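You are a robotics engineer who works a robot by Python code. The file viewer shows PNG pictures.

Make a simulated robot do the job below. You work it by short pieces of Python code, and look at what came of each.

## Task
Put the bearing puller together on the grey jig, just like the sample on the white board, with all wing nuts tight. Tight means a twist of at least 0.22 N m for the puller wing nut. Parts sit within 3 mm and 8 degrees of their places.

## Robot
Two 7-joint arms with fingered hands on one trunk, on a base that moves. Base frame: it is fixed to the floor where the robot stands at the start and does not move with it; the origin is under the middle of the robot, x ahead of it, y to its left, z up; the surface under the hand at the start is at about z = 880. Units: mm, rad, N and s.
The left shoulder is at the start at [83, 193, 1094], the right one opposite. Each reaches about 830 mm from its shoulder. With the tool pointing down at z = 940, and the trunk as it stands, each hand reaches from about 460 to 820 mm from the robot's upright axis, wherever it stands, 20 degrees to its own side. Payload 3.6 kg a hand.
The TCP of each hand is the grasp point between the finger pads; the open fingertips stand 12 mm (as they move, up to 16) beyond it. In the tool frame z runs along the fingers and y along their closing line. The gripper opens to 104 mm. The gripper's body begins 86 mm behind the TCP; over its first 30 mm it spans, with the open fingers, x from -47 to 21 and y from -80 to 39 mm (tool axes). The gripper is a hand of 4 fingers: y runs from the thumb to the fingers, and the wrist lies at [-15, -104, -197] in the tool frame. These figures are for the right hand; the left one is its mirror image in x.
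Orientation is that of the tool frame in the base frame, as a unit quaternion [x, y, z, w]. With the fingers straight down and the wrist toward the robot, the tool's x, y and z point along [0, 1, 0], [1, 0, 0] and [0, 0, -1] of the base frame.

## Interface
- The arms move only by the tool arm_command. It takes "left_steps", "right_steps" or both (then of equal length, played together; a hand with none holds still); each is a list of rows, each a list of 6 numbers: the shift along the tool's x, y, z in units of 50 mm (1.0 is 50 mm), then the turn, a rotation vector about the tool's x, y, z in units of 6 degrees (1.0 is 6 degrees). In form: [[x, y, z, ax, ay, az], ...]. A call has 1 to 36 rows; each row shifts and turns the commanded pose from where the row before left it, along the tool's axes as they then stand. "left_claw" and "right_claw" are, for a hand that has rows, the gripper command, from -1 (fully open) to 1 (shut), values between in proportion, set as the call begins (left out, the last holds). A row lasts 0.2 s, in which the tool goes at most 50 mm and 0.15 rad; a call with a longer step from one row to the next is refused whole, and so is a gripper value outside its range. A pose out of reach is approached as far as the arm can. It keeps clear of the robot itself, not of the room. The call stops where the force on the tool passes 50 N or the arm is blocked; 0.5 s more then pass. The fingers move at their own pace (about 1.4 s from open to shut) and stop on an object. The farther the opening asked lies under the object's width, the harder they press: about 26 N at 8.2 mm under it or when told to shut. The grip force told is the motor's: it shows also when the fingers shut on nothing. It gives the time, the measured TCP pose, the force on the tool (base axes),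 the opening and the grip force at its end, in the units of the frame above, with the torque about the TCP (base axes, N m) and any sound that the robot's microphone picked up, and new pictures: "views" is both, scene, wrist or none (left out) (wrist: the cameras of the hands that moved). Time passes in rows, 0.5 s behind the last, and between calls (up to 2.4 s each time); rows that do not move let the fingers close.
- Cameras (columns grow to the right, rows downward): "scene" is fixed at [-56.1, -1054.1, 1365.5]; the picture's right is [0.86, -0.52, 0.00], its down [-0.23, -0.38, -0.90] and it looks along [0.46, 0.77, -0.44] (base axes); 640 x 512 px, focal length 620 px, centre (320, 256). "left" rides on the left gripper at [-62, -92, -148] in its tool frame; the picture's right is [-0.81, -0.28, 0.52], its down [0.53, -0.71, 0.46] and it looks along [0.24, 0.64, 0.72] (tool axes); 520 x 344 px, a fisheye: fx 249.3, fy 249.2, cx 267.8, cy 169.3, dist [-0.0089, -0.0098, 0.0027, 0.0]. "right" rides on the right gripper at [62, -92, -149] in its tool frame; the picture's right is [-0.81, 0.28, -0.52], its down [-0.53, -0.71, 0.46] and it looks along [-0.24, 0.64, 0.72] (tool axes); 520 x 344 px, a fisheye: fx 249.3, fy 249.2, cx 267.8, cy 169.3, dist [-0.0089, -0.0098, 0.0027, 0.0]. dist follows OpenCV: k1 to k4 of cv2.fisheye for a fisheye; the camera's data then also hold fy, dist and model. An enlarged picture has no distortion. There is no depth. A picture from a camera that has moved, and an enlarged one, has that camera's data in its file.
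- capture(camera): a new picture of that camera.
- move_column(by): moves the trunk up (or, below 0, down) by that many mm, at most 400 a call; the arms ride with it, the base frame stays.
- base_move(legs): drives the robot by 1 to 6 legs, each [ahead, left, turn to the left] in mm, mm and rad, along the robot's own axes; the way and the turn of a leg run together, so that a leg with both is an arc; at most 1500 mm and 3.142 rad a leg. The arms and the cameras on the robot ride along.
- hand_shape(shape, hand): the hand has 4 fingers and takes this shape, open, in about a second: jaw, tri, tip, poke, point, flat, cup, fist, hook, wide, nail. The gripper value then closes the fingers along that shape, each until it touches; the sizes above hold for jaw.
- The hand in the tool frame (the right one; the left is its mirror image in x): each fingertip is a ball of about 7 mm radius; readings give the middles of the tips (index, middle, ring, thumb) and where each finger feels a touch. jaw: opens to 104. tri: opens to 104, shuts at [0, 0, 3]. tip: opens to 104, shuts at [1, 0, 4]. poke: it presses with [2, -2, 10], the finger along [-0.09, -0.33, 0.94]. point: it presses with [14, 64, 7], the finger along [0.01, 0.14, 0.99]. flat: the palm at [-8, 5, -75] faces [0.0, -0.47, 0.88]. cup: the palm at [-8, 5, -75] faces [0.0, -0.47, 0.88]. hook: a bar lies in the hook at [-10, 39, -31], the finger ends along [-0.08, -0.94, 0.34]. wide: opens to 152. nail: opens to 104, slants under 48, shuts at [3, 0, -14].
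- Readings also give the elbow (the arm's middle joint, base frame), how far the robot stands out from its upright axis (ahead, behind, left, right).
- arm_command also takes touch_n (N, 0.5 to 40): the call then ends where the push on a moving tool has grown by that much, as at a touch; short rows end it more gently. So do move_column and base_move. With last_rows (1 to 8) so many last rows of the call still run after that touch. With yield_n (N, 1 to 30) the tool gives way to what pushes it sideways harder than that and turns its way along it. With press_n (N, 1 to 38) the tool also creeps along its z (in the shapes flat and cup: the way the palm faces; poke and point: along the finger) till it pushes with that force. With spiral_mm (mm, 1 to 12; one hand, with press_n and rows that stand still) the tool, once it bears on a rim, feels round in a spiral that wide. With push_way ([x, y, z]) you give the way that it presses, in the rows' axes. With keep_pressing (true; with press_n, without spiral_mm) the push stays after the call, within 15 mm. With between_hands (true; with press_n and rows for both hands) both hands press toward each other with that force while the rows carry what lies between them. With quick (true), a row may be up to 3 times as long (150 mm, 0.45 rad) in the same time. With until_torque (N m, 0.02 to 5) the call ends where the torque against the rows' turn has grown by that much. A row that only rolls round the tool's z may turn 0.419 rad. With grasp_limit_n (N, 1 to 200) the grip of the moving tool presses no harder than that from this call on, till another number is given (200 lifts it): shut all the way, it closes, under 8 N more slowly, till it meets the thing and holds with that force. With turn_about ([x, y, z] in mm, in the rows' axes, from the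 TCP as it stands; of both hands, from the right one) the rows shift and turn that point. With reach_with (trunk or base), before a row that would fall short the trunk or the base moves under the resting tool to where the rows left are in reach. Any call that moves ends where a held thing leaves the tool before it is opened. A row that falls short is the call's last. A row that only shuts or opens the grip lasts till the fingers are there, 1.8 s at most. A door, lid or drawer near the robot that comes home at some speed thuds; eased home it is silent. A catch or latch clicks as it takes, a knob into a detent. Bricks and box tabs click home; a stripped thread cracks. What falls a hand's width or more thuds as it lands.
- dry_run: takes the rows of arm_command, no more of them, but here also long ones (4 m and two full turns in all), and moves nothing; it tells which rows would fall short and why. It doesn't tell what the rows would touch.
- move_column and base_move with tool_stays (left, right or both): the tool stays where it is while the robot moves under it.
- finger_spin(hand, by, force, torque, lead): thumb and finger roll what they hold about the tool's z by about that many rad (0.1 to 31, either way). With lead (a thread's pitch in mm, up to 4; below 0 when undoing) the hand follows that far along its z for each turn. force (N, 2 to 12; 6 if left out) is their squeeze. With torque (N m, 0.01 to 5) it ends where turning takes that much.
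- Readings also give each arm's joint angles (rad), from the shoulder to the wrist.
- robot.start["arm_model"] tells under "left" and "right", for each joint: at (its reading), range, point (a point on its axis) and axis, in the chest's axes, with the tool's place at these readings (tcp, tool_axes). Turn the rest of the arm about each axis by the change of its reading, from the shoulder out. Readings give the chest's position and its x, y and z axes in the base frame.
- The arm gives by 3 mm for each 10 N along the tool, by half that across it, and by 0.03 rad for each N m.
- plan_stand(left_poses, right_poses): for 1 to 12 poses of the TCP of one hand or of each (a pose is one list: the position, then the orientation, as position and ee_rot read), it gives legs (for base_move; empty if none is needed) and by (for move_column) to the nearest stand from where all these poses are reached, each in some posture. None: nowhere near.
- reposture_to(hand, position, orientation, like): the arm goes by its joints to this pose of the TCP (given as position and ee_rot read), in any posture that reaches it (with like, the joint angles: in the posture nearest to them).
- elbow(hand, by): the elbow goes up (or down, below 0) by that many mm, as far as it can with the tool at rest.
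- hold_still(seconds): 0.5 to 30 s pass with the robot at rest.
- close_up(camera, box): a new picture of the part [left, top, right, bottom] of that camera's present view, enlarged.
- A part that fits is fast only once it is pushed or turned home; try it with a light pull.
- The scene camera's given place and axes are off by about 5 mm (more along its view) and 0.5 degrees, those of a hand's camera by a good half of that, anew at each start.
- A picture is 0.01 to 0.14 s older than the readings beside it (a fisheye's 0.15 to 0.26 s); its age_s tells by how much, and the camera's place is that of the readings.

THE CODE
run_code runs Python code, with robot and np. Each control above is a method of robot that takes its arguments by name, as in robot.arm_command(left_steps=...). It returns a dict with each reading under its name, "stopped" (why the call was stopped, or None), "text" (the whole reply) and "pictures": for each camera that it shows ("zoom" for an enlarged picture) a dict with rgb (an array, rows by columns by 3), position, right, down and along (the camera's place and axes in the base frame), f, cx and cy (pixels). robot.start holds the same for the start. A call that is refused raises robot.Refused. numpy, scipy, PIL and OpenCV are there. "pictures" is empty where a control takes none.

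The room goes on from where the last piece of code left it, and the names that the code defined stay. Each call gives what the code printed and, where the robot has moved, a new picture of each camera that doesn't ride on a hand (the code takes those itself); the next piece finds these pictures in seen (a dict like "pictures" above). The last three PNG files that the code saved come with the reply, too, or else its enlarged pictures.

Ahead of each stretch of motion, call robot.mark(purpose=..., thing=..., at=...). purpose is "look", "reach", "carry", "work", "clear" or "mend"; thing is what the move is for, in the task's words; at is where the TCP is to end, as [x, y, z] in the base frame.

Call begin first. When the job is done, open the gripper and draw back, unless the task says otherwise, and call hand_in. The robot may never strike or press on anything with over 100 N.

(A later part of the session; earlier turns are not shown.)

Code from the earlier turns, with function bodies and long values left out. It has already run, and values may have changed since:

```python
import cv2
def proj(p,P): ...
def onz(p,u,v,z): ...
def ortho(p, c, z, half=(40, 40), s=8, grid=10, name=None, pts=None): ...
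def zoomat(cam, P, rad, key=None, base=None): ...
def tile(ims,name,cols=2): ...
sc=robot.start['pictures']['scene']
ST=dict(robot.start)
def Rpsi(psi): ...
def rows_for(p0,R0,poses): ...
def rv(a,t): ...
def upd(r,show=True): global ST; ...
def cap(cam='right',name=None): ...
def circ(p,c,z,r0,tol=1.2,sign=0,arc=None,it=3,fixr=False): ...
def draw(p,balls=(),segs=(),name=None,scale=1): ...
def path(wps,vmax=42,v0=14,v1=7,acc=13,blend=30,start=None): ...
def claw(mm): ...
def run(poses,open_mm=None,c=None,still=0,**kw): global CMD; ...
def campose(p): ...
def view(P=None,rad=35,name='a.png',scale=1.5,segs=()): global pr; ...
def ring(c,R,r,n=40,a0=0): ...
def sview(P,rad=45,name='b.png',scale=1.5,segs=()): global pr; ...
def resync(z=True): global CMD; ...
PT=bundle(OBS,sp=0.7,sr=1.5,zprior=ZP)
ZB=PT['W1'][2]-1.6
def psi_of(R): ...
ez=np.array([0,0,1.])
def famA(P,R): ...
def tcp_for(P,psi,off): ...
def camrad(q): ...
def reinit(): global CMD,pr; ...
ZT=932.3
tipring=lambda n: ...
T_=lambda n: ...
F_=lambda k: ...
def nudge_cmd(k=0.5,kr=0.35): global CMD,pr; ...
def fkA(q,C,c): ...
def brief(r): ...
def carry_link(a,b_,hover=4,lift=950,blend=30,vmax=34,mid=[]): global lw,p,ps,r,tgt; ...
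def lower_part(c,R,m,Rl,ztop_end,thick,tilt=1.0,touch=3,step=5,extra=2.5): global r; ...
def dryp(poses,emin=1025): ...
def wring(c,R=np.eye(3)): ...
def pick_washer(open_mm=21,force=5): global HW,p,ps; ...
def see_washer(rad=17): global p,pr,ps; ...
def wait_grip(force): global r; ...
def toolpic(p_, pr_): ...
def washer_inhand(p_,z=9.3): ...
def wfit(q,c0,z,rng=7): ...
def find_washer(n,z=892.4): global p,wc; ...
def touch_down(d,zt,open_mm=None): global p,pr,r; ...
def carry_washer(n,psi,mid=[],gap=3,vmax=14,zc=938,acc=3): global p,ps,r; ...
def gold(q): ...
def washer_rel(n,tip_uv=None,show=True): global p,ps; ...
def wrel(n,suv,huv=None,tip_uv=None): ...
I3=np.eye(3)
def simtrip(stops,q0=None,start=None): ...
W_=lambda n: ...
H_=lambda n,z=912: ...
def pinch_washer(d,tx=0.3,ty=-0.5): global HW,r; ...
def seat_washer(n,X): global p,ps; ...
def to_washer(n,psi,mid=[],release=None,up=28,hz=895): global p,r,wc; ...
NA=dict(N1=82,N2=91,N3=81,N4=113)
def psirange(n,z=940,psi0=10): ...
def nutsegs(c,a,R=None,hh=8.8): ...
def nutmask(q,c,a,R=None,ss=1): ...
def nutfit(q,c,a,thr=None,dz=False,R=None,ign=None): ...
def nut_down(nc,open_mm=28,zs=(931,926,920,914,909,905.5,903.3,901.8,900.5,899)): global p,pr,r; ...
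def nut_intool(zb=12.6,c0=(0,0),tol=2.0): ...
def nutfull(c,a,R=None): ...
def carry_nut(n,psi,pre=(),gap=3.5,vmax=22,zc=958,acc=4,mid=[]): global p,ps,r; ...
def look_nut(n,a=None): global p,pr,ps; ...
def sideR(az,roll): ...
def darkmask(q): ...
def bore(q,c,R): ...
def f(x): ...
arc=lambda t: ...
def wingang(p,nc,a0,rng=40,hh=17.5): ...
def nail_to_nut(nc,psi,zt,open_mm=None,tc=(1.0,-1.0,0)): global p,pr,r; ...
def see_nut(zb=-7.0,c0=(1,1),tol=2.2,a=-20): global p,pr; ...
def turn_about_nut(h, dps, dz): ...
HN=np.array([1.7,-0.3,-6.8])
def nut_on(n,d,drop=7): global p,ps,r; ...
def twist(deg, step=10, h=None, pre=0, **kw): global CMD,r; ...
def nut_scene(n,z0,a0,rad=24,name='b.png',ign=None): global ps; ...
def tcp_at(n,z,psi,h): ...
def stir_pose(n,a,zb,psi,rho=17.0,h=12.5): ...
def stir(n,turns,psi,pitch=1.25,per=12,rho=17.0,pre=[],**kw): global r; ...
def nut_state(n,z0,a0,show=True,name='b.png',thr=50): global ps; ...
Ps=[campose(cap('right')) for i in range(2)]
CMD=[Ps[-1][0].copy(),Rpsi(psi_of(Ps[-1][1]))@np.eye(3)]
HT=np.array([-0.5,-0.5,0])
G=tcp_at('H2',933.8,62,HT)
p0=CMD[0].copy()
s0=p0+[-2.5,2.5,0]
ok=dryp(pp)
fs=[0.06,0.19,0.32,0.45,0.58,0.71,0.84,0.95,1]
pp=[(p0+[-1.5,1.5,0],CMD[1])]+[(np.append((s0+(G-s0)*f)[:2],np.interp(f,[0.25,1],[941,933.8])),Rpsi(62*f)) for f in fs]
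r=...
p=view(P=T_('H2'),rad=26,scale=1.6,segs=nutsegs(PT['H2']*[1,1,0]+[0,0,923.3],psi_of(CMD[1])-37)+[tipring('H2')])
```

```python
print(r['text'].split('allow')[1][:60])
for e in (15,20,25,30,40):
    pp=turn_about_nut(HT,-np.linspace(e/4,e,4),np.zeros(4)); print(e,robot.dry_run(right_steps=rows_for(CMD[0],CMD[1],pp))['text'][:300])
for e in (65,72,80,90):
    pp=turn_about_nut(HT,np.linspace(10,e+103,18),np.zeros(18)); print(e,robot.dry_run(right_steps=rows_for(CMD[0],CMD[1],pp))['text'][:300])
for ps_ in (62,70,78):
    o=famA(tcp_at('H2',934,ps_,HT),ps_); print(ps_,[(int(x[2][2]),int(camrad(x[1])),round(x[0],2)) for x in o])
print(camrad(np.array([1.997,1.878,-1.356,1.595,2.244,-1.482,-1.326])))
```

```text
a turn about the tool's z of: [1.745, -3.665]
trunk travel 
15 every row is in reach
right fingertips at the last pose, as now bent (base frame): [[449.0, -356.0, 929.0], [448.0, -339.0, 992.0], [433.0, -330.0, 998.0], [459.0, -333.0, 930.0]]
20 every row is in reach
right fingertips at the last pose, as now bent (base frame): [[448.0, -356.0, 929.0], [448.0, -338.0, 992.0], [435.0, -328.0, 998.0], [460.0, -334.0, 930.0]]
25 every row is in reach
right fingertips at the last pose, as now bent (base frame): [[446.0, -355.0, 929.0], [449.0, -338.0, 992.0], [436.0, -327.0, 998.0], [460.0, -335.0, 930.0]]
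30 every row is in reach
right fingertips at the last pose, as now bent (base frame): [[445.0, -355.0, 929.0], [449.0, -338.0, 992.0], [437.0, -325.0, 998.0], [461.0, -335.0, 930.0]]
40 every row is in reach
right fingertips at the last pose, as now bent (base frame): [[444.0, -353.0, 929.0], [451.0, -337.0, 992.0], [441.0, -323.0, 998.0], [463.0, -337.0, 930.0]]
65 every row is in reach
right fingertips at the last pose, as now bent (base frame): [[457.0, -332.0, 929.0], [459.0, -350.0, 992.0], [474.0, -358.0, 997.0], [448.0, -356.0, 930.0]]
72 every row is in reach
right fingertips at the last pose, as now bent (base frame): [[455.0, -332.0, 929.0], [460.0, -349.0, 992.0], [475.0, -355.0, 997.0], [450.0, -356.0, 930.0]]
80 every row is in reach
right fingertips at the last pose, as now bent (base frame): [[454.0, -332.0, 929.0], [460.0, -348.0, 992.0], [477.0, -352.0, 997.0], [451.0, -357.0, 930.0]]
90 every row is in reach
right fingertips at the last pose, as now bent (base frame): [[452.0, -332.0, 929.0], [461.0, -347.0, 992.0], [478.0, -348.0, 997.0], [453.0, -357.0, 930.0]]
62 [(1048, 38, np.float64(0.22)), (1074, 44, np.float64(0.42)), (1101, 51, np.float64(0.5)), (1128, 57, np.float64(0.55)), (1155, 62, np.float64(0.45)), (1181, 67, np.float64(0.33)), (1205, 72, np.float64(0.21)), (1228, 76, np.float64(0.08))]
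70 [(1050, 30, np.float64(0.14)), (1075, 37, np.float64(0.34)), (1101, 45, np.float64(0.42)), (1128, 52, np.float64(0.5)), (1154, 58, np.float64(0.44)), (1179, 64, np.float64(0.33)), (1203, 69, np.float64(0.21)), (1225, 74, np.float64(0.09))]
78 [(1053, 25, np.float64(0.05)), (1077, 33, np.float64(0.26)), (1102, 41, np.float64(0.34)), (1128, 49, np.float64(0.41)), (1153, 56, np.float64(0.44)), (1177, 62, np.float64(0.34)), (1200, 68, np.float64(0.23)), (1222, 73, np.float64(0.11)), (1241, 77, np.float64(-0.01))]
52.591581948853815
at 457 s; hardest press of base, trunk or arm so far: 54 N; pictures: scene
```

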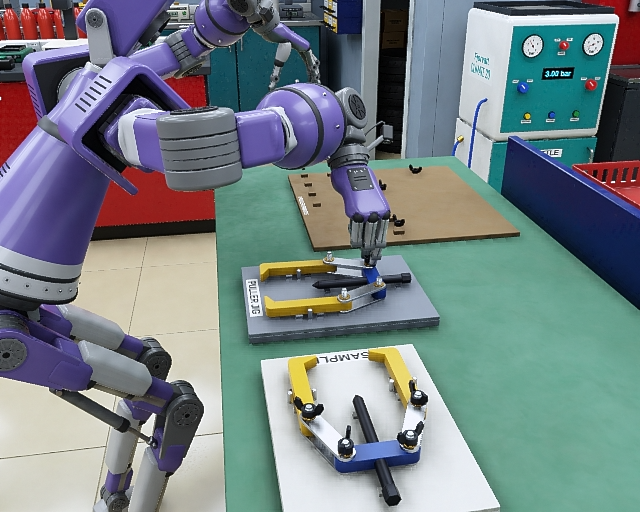

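```python
def nut_depth(n,zg=923.3,show=True):
    # height of the nut's base, from the parallax between the bolt's tip and the nut's top face
    global p
    p=view(P=T_(n),rad=22,scale=1.6); g=dict(p); im=p['rgb'].astype(np.float32); b=cv2.GaussianBlur(im.mean(2),(0,0),1)
    uv=proj(p,T_(n)); Y,X_=np.mgrid[0:b.shape[0],0:b.shape[1]]; s=p['f']/np.linalg.norm(T_(n)-p['position']); m=((X_-uv[0])**2+(Y-uv[1])**2<(5.0*s)**2)&(b>95)
    c0=onz(p,X_[m].mean(),Y[m].mean(),ZT); ct,e=circ(p,c0,ZT,3.0,tol=0.8,fixr=True,sign=-1)
    g['rgb']=(np.clip(im/70,0,1)**0.7*255).astype(np.uint8); v=(ct[:3]-p['position']); k=v[:2]/-v[2]; best=None
    for z in (zg-1,zg,zg+1):
        c1,e1=circ(g,ct[:2],z+8.8,5.15,tol=0.7,fixr=True); c2,e2=circ(g,ct[:2],z+8.8,7.55,tol=0.7,fixr=True)
        for c,e_ in ((c1,e1),):
            dz=(c[:2]-ct[:2])@k/(k@k); 
            if best is None or e_<best[0]: best=(e_,z+dz,c,(c[:2]-ct[:2])@[-k[1],k[0]])
    print('tip',(ct[:3]-T_(n)).round(2),round(e,2),'nut base %.2f'%best[1],'fit %.2f across %.2f'%(best[0],best[3]))
    wa=wingang(p,np.array([ct[0],ct[1],best[1]]),psi_of(CMD[1])-90,rng=90)%180; print('wings',wa)
    if show: draw(g if show==2 else p,(),nutsegs([ct[0],ct[1],best[1]],wa)+[ring(ct[:3],I3,3)],name='a.png',scale=1.6)
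    return best[1],wa
def swing_back(deg,step=21,open_mm=41):
    return twist(-deg,step=step,h=HT,pre=1,right_claw=claw(open_mm))
robot.mark(purpose='work',thing='wing nut',at=CMD[0].tolist())
twist(14,step=7,h=HT,press_n=2,until_torque=0.2)
if not r['stopped']:
    swing_back(68-psi_of(CMD[1])); print('camrad',camrad(ST['right_joint angles'])); zb,wa=nut_depth('H2',923.5)
```

```text
dry: 3 every row is in reach | elbow low 1123 clear 98 end [ 217. -351. 1123.] camrad 84 margin -0.09
t 457.8 pos [ 452.7 -344.3  933.2] psi -117.07 err [ 0.23  1.49 -1.4 ] [ 0.5 -1.1 -0.7] F [-1.2, 1.3, 2.9] T [0.01, 0.0, -0.03] open 10.4 grip 7.9 elbow z 1137.0 stop None
  tips [0.7, 12.4, 4.4] [0.9, -12.3, 3.2] q [1.047, 1.733, -0.454, 2.079, 1.3, -2.032, 2.423]
   right_touch : [[0.5, 7.8, 3.5], None, None, [1.5, -7.9, 3.0]]
dry: 10 every row is in reach | elbow low 1123 clear 140 end [ 155. -349. 1123.] camrad 52 margin 0.13
t 461.7 pos [ 452.7 -343.9  933. ] psi 67.99 err [ 0.73  0.57 -0.2 ] [-2.4  1.4 -0.2] F [-0.4, -0.2, -0.6] T [0.03, -0.02, -0.02] open 40.8 grip 0.1 elbow z 1118.3 stop None
  tips [-0.3, 27.8, 3.8] [0.9, -28.1, 3.4] q [1.852, 1.854, -1.267, 1.559, 2.292, -1.508, -1.447]
camrad 51.574494935205806
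tip [ 0.33 -1.92  0.  ] 0.02 nut base 924.78 fit 0.06 across -0.00
wings 33.5
at 462 s; hardest press of base, trunk or arm so far: 54 N; pictures: scene, a.png
```

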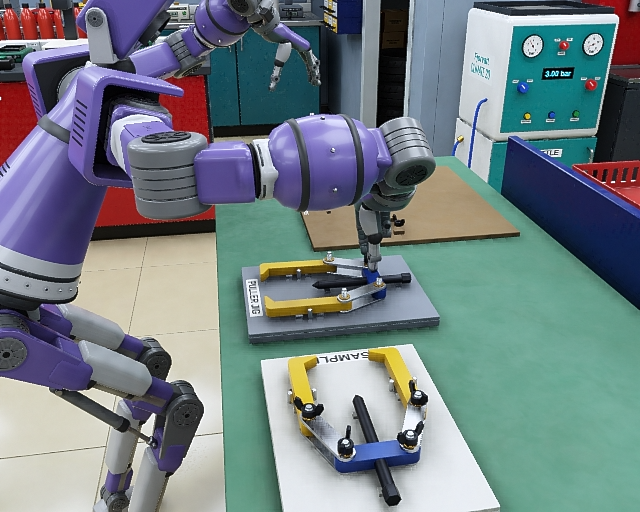

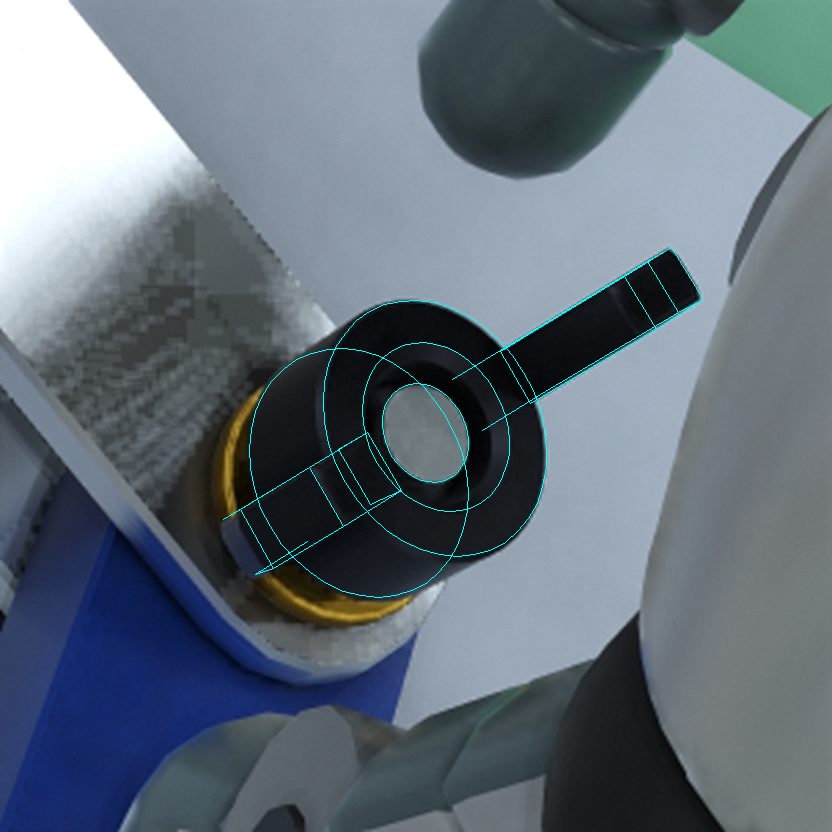

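```python
def twist(deg,step=10,h=None,pre=0,shift=None,**kw):
    # clockwise from above by deg, about the in-tool point h; the first of the pre rows may shift the hand (base axes)
    global r,CMD
    h=HN if h is None else np.array(h,float); n=int(np.ceil(abs(deg)/step))+1; w=np.ones(n); w[0]=w[-1]=0.5; w*=deg/w.sum()
    pp=turn_about_nut(h,-np.cumsum(w),np.zeros(n)); rows=[[0.]*6 for i in range(pre)]
    if shift is not None: rows[0][:3]=(CMD[1].T@np.array(shift,float)/50).tolist(); pp=[(P+shift,R) for P,R in pp]
    if not dryp(pp): return False
    r=robot.arm_command(right_steps=rows+[[0,0,0,0,0,a/6] for a in w],turn_about=[float(t) for t in h],**kw); upd(r,False); CMD=[pp[-1][0],pp[-1][1]]; brief(r)
    if r['stopped']: reinit()
    elif 'press_n' in kw: resync()
    return not r['stopped']
def strokes(k,hi,deg=185,step=17,tq=0.16,shift=None):
    for i in range(k):
        if not twist(deg,step=step,h=HT,pre=2,shift=shift if i==0 else None,right_claw=1,grasp_limit_n=8,until_torque=tq): return False
        if not swing_back(deg): return False
    return True
robot.mark(purpose='work',thing='wing nut',at=CMD[0].tolist())
ok=strokes(2,68,shift=np.array([0.2,-0.6,0.6])); print(ok); zb,wa=nut_depth('H2',923.6)
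```

```text
dry: 12 every row is in reach | elbow low 1126 clear 141 end [ 217. -345. 1167.] camrad 80 margin 0.07
t 465.8 pos [ 452.5 -346.8  932.5] psi -117.07 err [-0.17 -0.41 -1.3 ] [-3.   1.8 -1.3] F [-0.6, 0.5, -0.2] T [0.02, -0.01, 0.03] open 8.6 grip 4.1 elbow z 1176.2 stop None
  tips [1.4, 10.0, 3.7] [-0.7, -15.2, 3.2] q [0.838, 1.833, -0.33, 2.075, 1.367, -1.918, 2.45]
   right_touch : [[-0.8, 6.3, 3.7], None, None, [1.7, -9.7, 2.9]]
dry: 10 every row is in reach | elbow low 1127 clear 152 end [ 156. -348. 1127.] camrad 52 margin 0.20
t 469.7 pos [ 452.1 -344.2  933.9] psi 67.99 err [-0.07  0.87  0.1 ] [ 0.7 -3.3 -0.2] F [-0.2, -0.1, -0.2] T [0.01, -0.02, 0.04] open 39.2 grip 0.1 elbow z 1119.5 stop None
  tips [0.0, 28.2, 4.5] [0.2, -28.6, 3.0] q [1.834, 1.859, -1.251, 1.562, 2.299, -1.503, -1.447]
dry: 12 every row is in reach | elbow low 1126 clear 151 end [ 219. -336. 1194.] camrad 77 margin 0.17
t 473.9 pos [ 453.3 -345.5  932.7] psi -117.18 err [ 0.63  0.89 -1.1 ] [-0.5  3.3 -3.2] F [-0.3, -0.2, 0.8] T [0.04, 0.0, 0.04] open 8.6 grip 4.7 elbow z 1195.6 stop None
  tips [1.2, 11.3, 3.1] [-0.1, -14.8, 2.6] q [0.763, 1.906, -0.302, 2.075, 1.417, -1.843, 2.464]
   right_touch : [[0.4, 7.0, 3.8], None, None, [2.4, -9.9, 3.5]]
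dry: 10 every row is in reach | elbow low 1125 clear 150 end [ 155. -349. 1125.] camrad 52 margin 0.20
t 478.0 pos [ 453.5 -344.8  933.9] psi 68.10 err [1.33 0.27 0.1 ] [ 1.1 -1.3  1.7] F [0.5, 0.5, 0.5] T [-0.01, 0.03, 0.01] open 41.6 grip 0.1 elbow z 1122.0 stop None
  tips [0.2, 26.6, 4.2] [0.2, -28.2, 3.4] q [1.815, 1.854, -1.237, 1.552, 2.302, -1.506, -1.454]
True
tip [1.1  0.26 0.  ] 0.02 nut base 923.52 fit 0.06 across -0.01
wings 33.50000000000006
at 478 s; hardest press of base, trunk or arm so far: 54 N; pictures: scene, a.png
```

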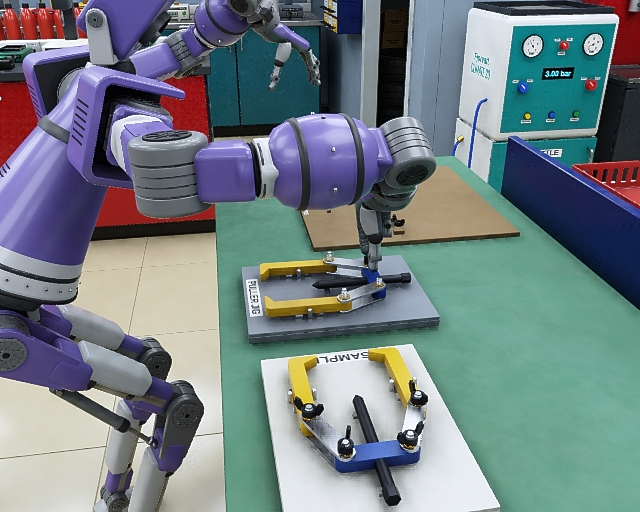

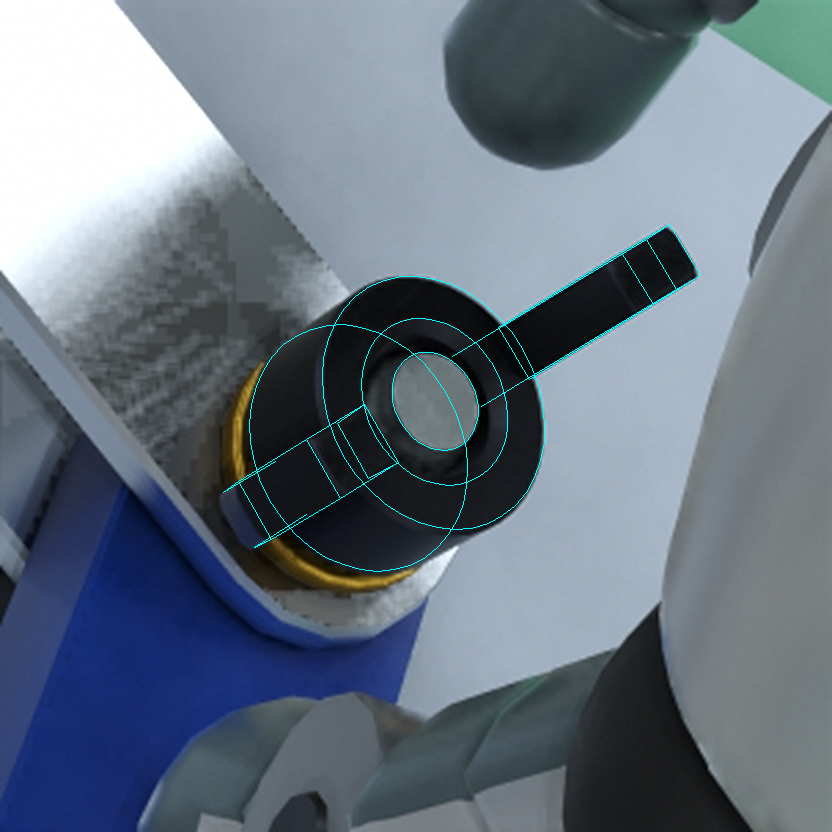

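```python
robot.mark(purpose='work',thing='wing nut',at=CMD[0].tolist())
ok=strokes(3,68,shift=np.array([0,0,0.3])); print(ok); zb,wa=nut_depth('H2',921.7)
```

```text
dry: 12 every row is in reach | elbow low 1127 clear 152 end [ 223. -326. 1220.] camrad 73 margin 0.20
t 482.4 pos [ 454.3 -345.7  933.7] psi -116.82 err [ 1.63  0.69 -0.4 ] [0.9 0.8 3.1] F [-0.9, 3.7, 0.6] T [0.0, 0.05, 0.01] open 9.1 grip 6.4 elbow z 1204.8 stop None
  tips [0.9, 11.8, 4.4] [-1.4, -13.3, 2.6] q [0.724, 1.953, -0.298, 2.073, 1.445, -1.784, 2.47]
   right_touch : [[0.1, 7.9, 4.0], None, None, [-0.8, -9.7, 3.2]]
dry: 10 every row is in reach | elbow low 1126 clear 151 end [ 155. -348. 1126.] camrad 52 margin 0.20
t 486.4 pos [ 454.  -345.8  933. ] psi 68.10 err [ 1.83 -0.73 -1.1 ] [ 5.4 -0.1  1.7] F [-0.5, 0.4, -0.5] T [0.06, 0.0, -0.01] open 40.3 grip 0.1 elbow z 1122.4 stop None
  tips [-0.1, 27.9, 3.7] [0.3, -28.4, 3.3] q [1.824, 1.854, -1.246, 1.552, 2.306, -1.508, -1.454]
dry: 12 every row is in reach | elbow low 1127 clear 152 end [ 220. -332. 1206.] camrad 75 margin 0.20
t 490.6 pos [ 453.9 -347.   932.6] psi -117.18 err [ 1.23 -0.61 -1.5 ] [ 3.3  2.3 -3.2] F [-1.3, 0.4, 0.3] T [0.03, 0.05, 0.04] open 8.3 grip 3.5 elbow z 1199.7 stop None
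  tips [2.0, 10.9, 5.7] [0.0, -13.9, 3.2] q [0.742, 1.932, -0.302, 2.075, 1.435, -1.81, 2.47]
   right_touch : [[-0.4, 7.1, 4.7], None, None, [0.3, -9.8, 3.4]]
dry: 10 every row is in reach | elbow low 1125 clear 150 end [ 155. -349. 1126.] camrad 52 margin 0.20
t 494.5 pos [ 453.  -343.7  933.6] psi 68.21 err [ 0.83  1.37 -0.5 ] [1.5 0.7 3.7] F [0.7, -1.1, 0.2] T [-0.01, 0.01, 0.01] open 40.0 grip 0.0 elbow z 1122.8 stop None
  tips [-0.1, 28.1, 3.8] [0.0, -28.3, 2.5] q [1.822, 1.852, -1.243, 1.553, 2.304, -1.504, -1.454]
dry: 12 every row is in reach | elbow low 1127 clear 152 end [ 221. -330. 1210.] camrad 74 margin 0.19
t 499.0 pos [ 452.  -346.2  932.9] psi -117.07 err [-0.67  0.19 -1.2 ] [-0.1  5.2 -1.3] F [-0.8, 0.8, -0.7] T [0.02, 0.03, 0.05] open 9.5 grip 7.8 elbow z 1201.4 stop None
  tips [1.6, 10.3, 3.2] [-0.7, -15.2, 2.7] q [0.756, 1.925, -0.307, 2.077, 1.429, -1.82, 2.466]
   right_touch : [[0.0, 5.7, 3.9], None, None, [0.7, -10.6, 2.6]]
dry: 10 every row is in reach | elbow low 1124 clear 149 end [ 155. -349. 1125.] camrad 52 margin 0.20
t 503.0 pos [ 453.1 -343.9  935.2] psi 68.21 err [0.93 1.17 1.1 ] [-0.1  3.   3.7] F [0.2, 0.6, -0.1] T [0.02, 0.01, -0.02] open 39.8 grip 0.2 elbow z 1123.4 stop None
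  tips [0.4, 28.1, 4.3] [-0.6, -29.0, 3.0] q [1.829, 1.855, -1.248, 1.559, 2.299, -1.508, -1.45]
True
tip [0.75 0.43 0.  ] 0.01 nut base 921.07 fit 0.14 across 0.79
wings 33.00000000000013
at 503 s; hardest press of base, trunk or arm so far: 54 N; pictures: scene, a.png
```

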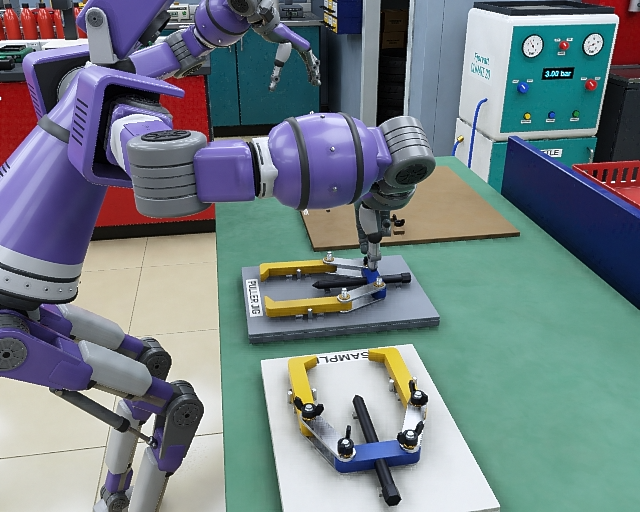

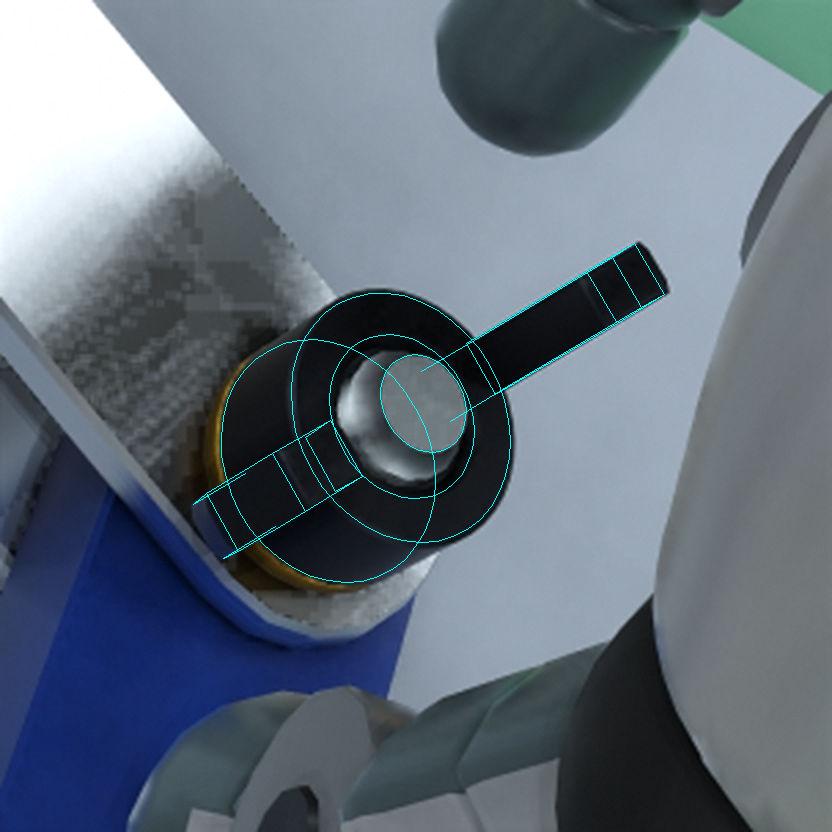

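```python
robot.mark(purpose='work',thing='wing nut',at=CMD[0].tolist())
ok=twist(185,step=8,h=HT,pre=2,shift=np.array([-0.3,-0.5,-0.5]),right_claw=1,grasp_limit_n=14,until_torque=0.14)
p=view(P=T_('H2'),rad=26,scale=1.5); zb,wa=nut_state('H2',921.3,psi_of(CMD[1])-30)
```

```text
dry: 25 every row is in reach | elbow low 1124 clear 149 end [ 217. -336. 1189.] camrad 77 margin 0.16
t 511.3 pos [ 451.2 -345.1  933.4] psi -98.72 err [-1.17  1.79 -0.2 ] [  5.2   2.  319.1] F [-2.8, 2.3, 1.6] T [0.02, 0.02, 0.14] open 5.9 grip 14.1 elbow z 1210.0 stop stopped in row 25 (right hand): the torque grew by the amount asked; the commanded pose is now the measured one
  tips [1.2, 8.5, 3.7] [-1.3, -13.4, 3.6] q [0.974, 1.988, -0.529, 2.192, 1.312, -1.653, 2.206]
   right_touch : [[0.0, 7.3, 3.4], None, None, [0.9, -10.2, 3.8]]
reinit [ 451.2 -345.1  933.4] [ 451.62 -348.27  934.16] -98.67188161552754 [-0. -0. -1.]
H2 side -0.10 base z 921.10 wings -109.1
at 511 s; hardest press of base, trunk or arm so far: 54 N; pictures: scene, a.png, b.png
```

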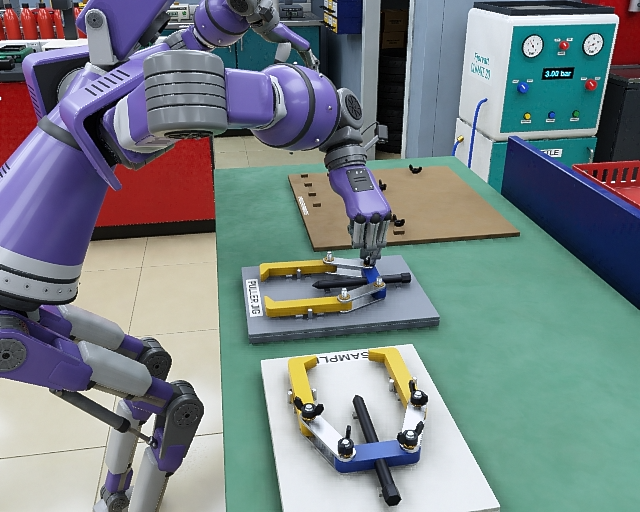

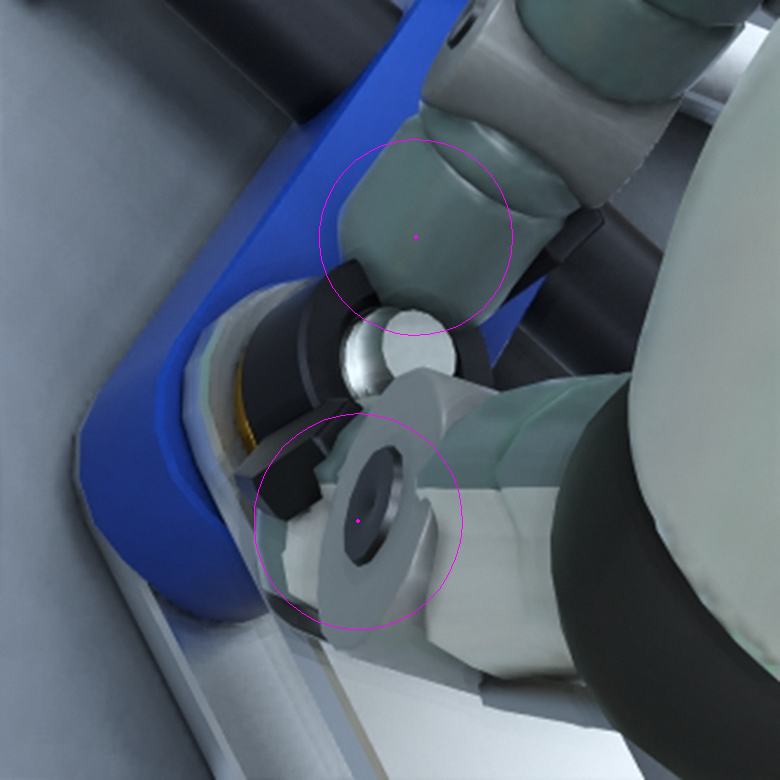

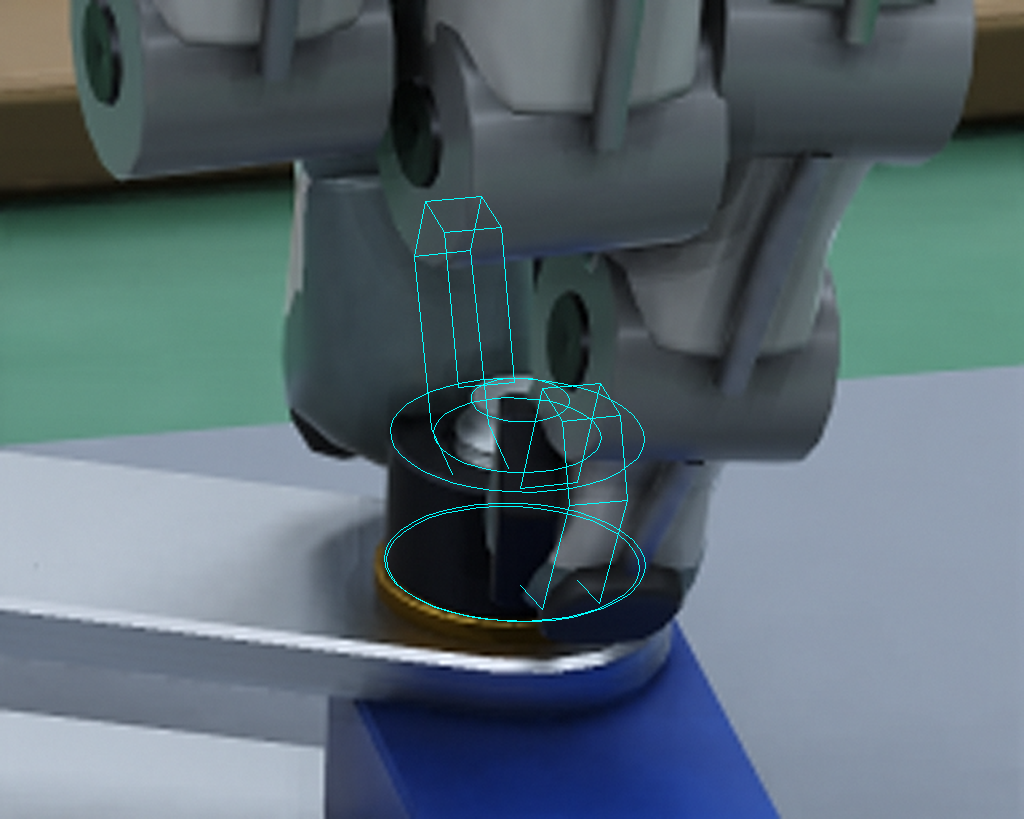

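```python
ok=twist(36,step=2.5,h=HT,until_torque=0.17)
print(r['text'].split('allow')[1][:60])
p=view(P=T_('H2'),rad=26,scale=1.5); ps=sview(T_('H2'),26,scale=1.4)
```

```text
dry: 16 every row is in reach | elbow low 1150 clear 125 end [ 236. -344. 1151.] camrad 88 margin -0.07
t 516.4 pos [ 451.  -344.6  933. ] psi -134.20 err [ 0.01  2.22 -0.78] [-2.   7.5  8.3] F [-0.9, 3.4, 0.5] T [-0.04, 0.02, 0.24] open 6.0 grip 14.0 elbow z 1250.9 stop None
  tips [1.5, 7.9, 3.5] [-3.1, -12.5, 2.3] q [0.464, 2.131, -0.209, 1.943, 1.716, -1.672, 2.665]
   right_touch : [[-0.2, 7.7, 4.9], None, None, [0.4, -11.0, 1.4]]
 a turn about the tool's z of: [1.222, -1.92]
trunk travel l
campose [ 452.75 -345.38  934.31]
at 516 s; hardest press of base, trunk or arm so far: 54 N; pictures: scene, a.png, b.png
```

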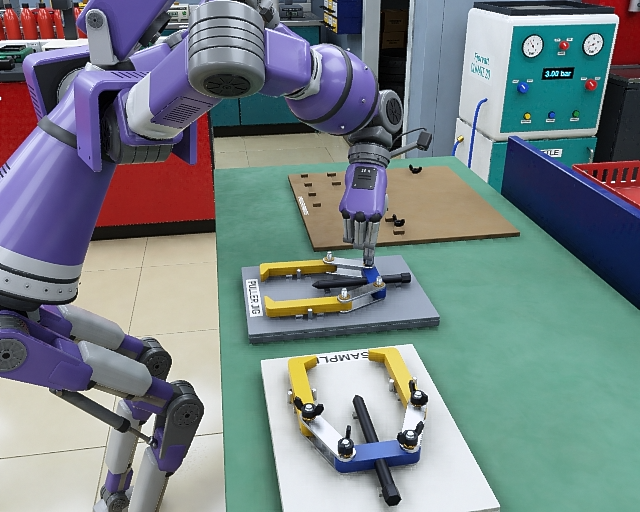

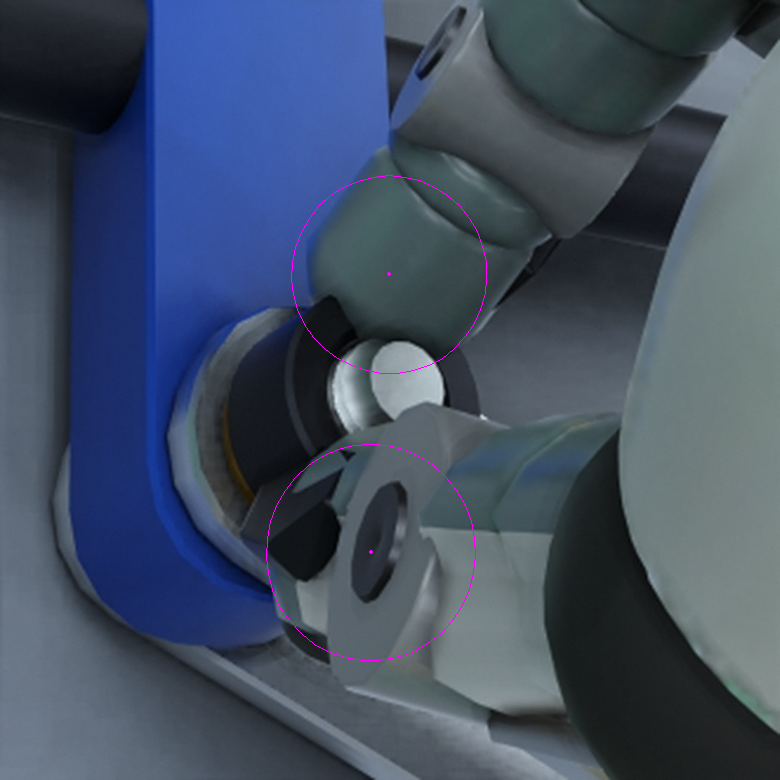

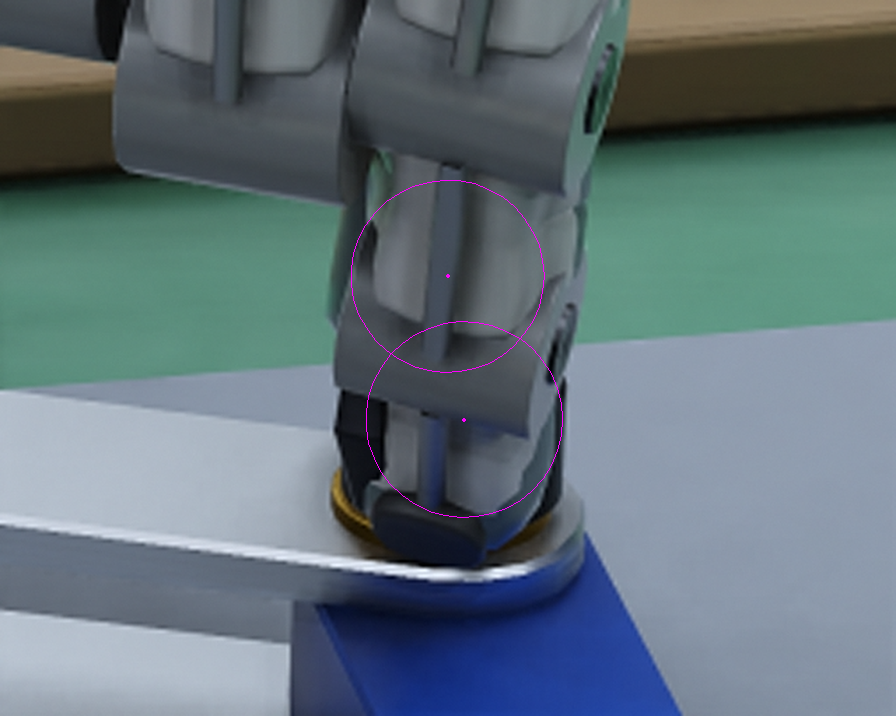

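```python
ok=twist(25,step=2.5,h=HT,until_torque=0.10)
print(r['text'].split('allow')[1][:60])
p=view(P=T_('H2'),rad=26,scale=1.5); ps=sview(T_('H2'),26,scale=1.4)
```

```text
dry: 11 every row is in reach | elbow low 1242 clear 217 end [ 276. -303. 1242.] camrad 87 margin 0.08
t 519.9 pos [ 452.3 -345.2  934.1] psi -159.22 err [1.61 1.56 0.32] [-7.8  4.5  7.8] F [-1.8, 1.8, 1.1] T [-0.13, 0.01, 0.3] open 5.7 grip 14.5 elbow z 1265.5 stop None
  tips [1.5, 7.9, 3.5] [-4.8, -10.9, 1.5] q [0.286, 2.241, -0.201, 1.749, 2.03, -1.639, 2.882]
   right_touch : [[-0.8, 8.9, 5.7], None, None, [-1.2, -11.3, -1.3]]
 a turn about the tool's z of: [0.698, -2.269]
trunk travel 
campose [ 452.   -344.98  934.  ]
at 521 s; hardest press of base, trunk or arm so far: 54 N; pictures: scene, a.png, b.png
```

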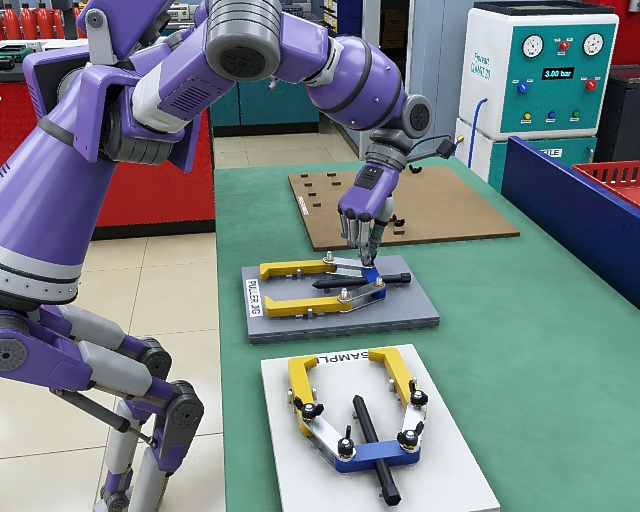

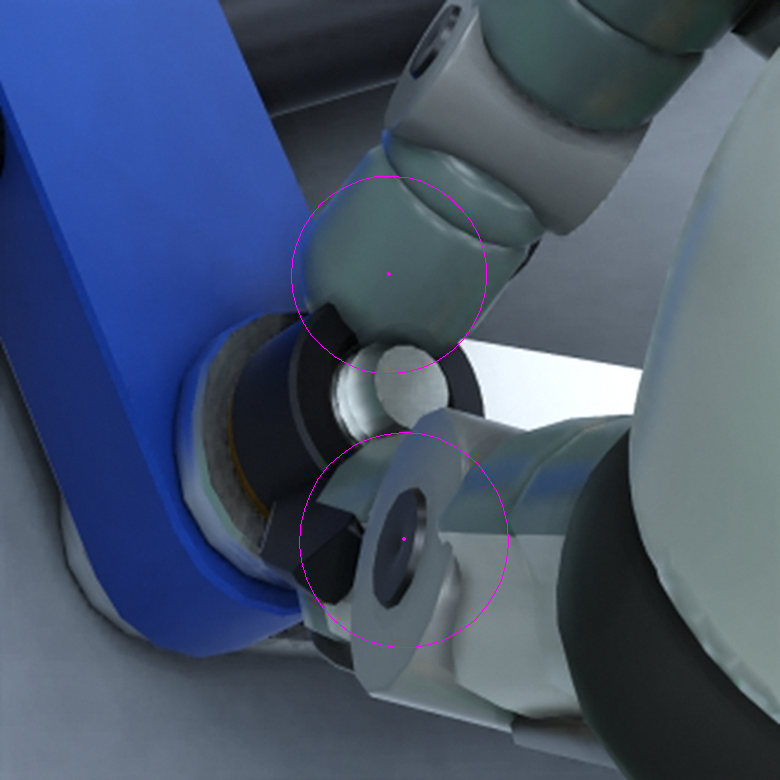

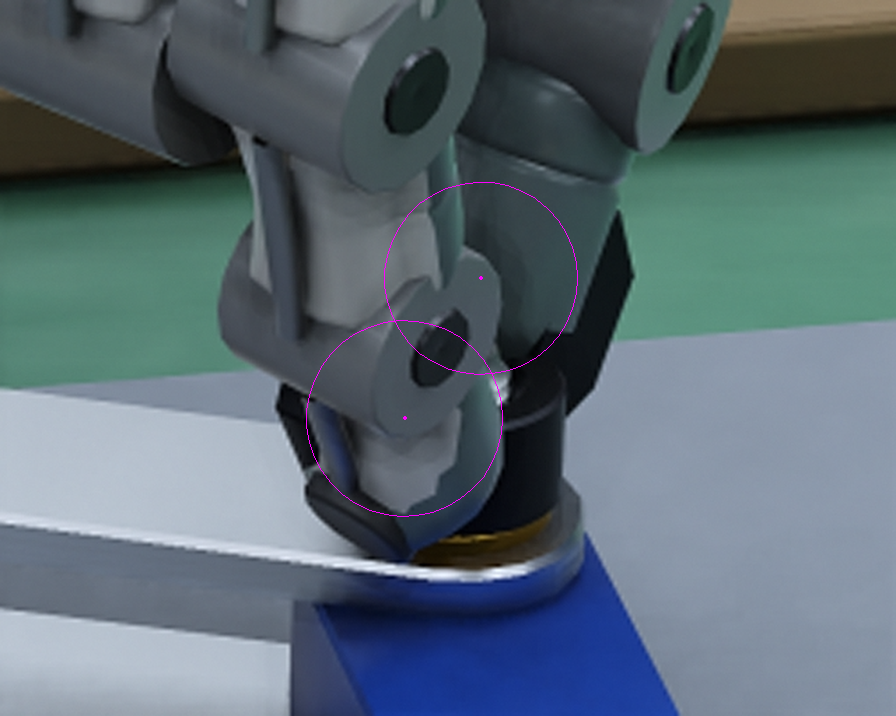

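```python
ims=[]
for k,n in (('v9N2','N2'),('vAN3','N3')):
    q=zoomat('scene',PT[n]+[0,0,4],60,base=sc); ims.append(ortho(q,PT[n],ZB+6,half=(55,55),s=5.5,pts=[np.append(PT[n],8)]))
for k,n in (('v9N2','N2'),('vAN3','N3')): ims.append(ortho(F_(k),PT[n],ZB+6,half=(55,55),s=5.5,pts=[np.append(PT[n],8)]))
tile(ims,'a.png')
for n in ('N2','N3','N4'):
    q=F_('s2'+n); c,a=nutfit(q,PT[n],NA[n],thr=45); print(n,c,a)
```

```text
N2 [ 626.2  -194.99  890.86] 89.7876161081945
N3 [716.78 -18.86 890.86] 77.13429307291642
N4 [848.28  31.9  890.86] 109.32322710766887
at 522 s; hardest press of base, trunk or arm so far: 54 N; pictures: a.png
```

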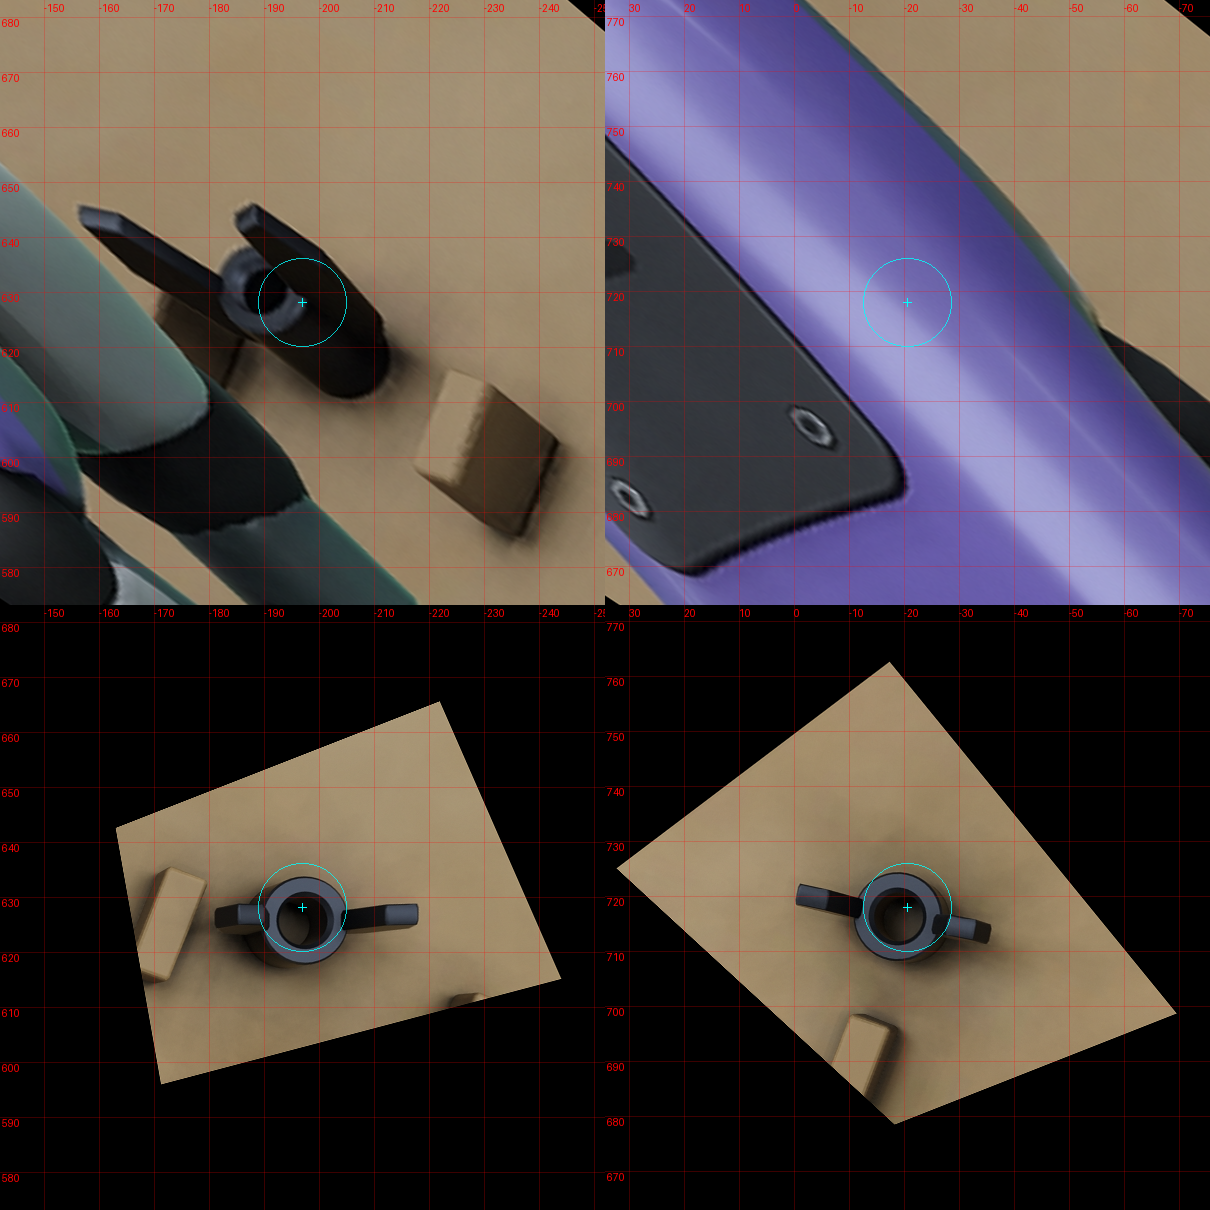

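```python
PT['N2']=np.array([626.2,-195.5,ZB]); PT['N3']=np.array([716.5,-19.0,ZB]); PT['N4']=np.array([848.3,31.5,ZB]); NA.update(N2=90,N3=78,N4=110)
NT=np.array([1.1,-1.0,0])
def leave_to(n,psi,roll_to=-35,hz=936):
    G=tcp_for(PT[n],psi,NT); G[2]=hz; p0=CMD[0].copy(); ps0=psi_of(CMD[1]); ps0=ps0-360 if ps0>120 else ps0
    pp=[(p0,CMD[1])]*2+[(p0+[0,0,z],Rpsi(ps0+a)) for z,a in ((4,3),(13,10),(24,18))]; P1,R1=pp[-1]; a=ps0+18
    k=int(np.ceil((roll_to-a)/21))
    if k>0: pp+=[(P1,R1@rv(ez,-np.radians((roll_to-a)*(i+1)/k))) for i in range(k)]
    pp+=path([(np.append((P1+0.75*(G-P1))[:2],955),psi),(G,psi)],v0=25,v1=6,start=pp[-1])
    if not dryp(pp+[(np.array([G[0],G[1],882]),Rpsi(psi))]): return None
    return pp,G
o=leave_to('N2',9)
if o:
    robot.mark(purpose='clear',thing='wing nut',at=o[0][4][0].tolist()); r=run(o[0][:2],open_mm=41)
    robot.mark(purpose='reach',thing='wing nut',at=[float(o[1][0]),float(o[1][1]),883.6]); r=run(o[0][2:])
    if not r['stopped']:
        r=robot.hand_shape(shape='nail',hand='right'); upd(r,False); nudge_cmd(0.8)
        p=view(P=PT['N2']+[0,0,9],rad=45,scale=1.8,segs=nutsegs(PT['N2'],90)); zb,wa=nut_state('H2',921.2,14)
```

```text
dry: 22 every row is in reach | elbow low 1150 clear 125 end [ 272. -334. 1167.] camrad 76 margin 0.13
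t 523.5 pos [ 452.7 -345.6  934.2] psi -159.80 err [2.01 1.16 0.42] [-3.4  3.9 -2.2] F [0.3, -0.5, -1.0] T [0.03, 0.03, 0.0] open 40.7 grip 0.1 elbow z 1265.5 stop None
  tips [-0.5, 28.0, 4.3] [0.6, -29.2, 2.3] q [0.286, 2.239, -0.201, 1.742, 2.035, -1.641, 2.885]
   right_mean force : [-0.45, -0.26, -0.17]
t 527.7 pos [ 629.2 -196.5  935. ] psi 8.76 err [ 1.84 -0.07 -1.  ] [-0.7  8.5 -4.2] F [-0.2, 0.0, 0.4] T [0.0, 0.03, 0.02] open 40.4 grip 0.0 elbow z 1029.2 stop None
  tips [-0.5, 27.8, 3.7] [-0.4, -27.7, 3.4] q [1.093, 1.292, -0.216, 1.972, 1.241, -1.351, 0.346]
H2 side 0.02 base z 921.16 wings 14.5
at 530 s; hardest press of base, trunk or arm so far: 54 N; pictures: scene, a.png, b.png
```

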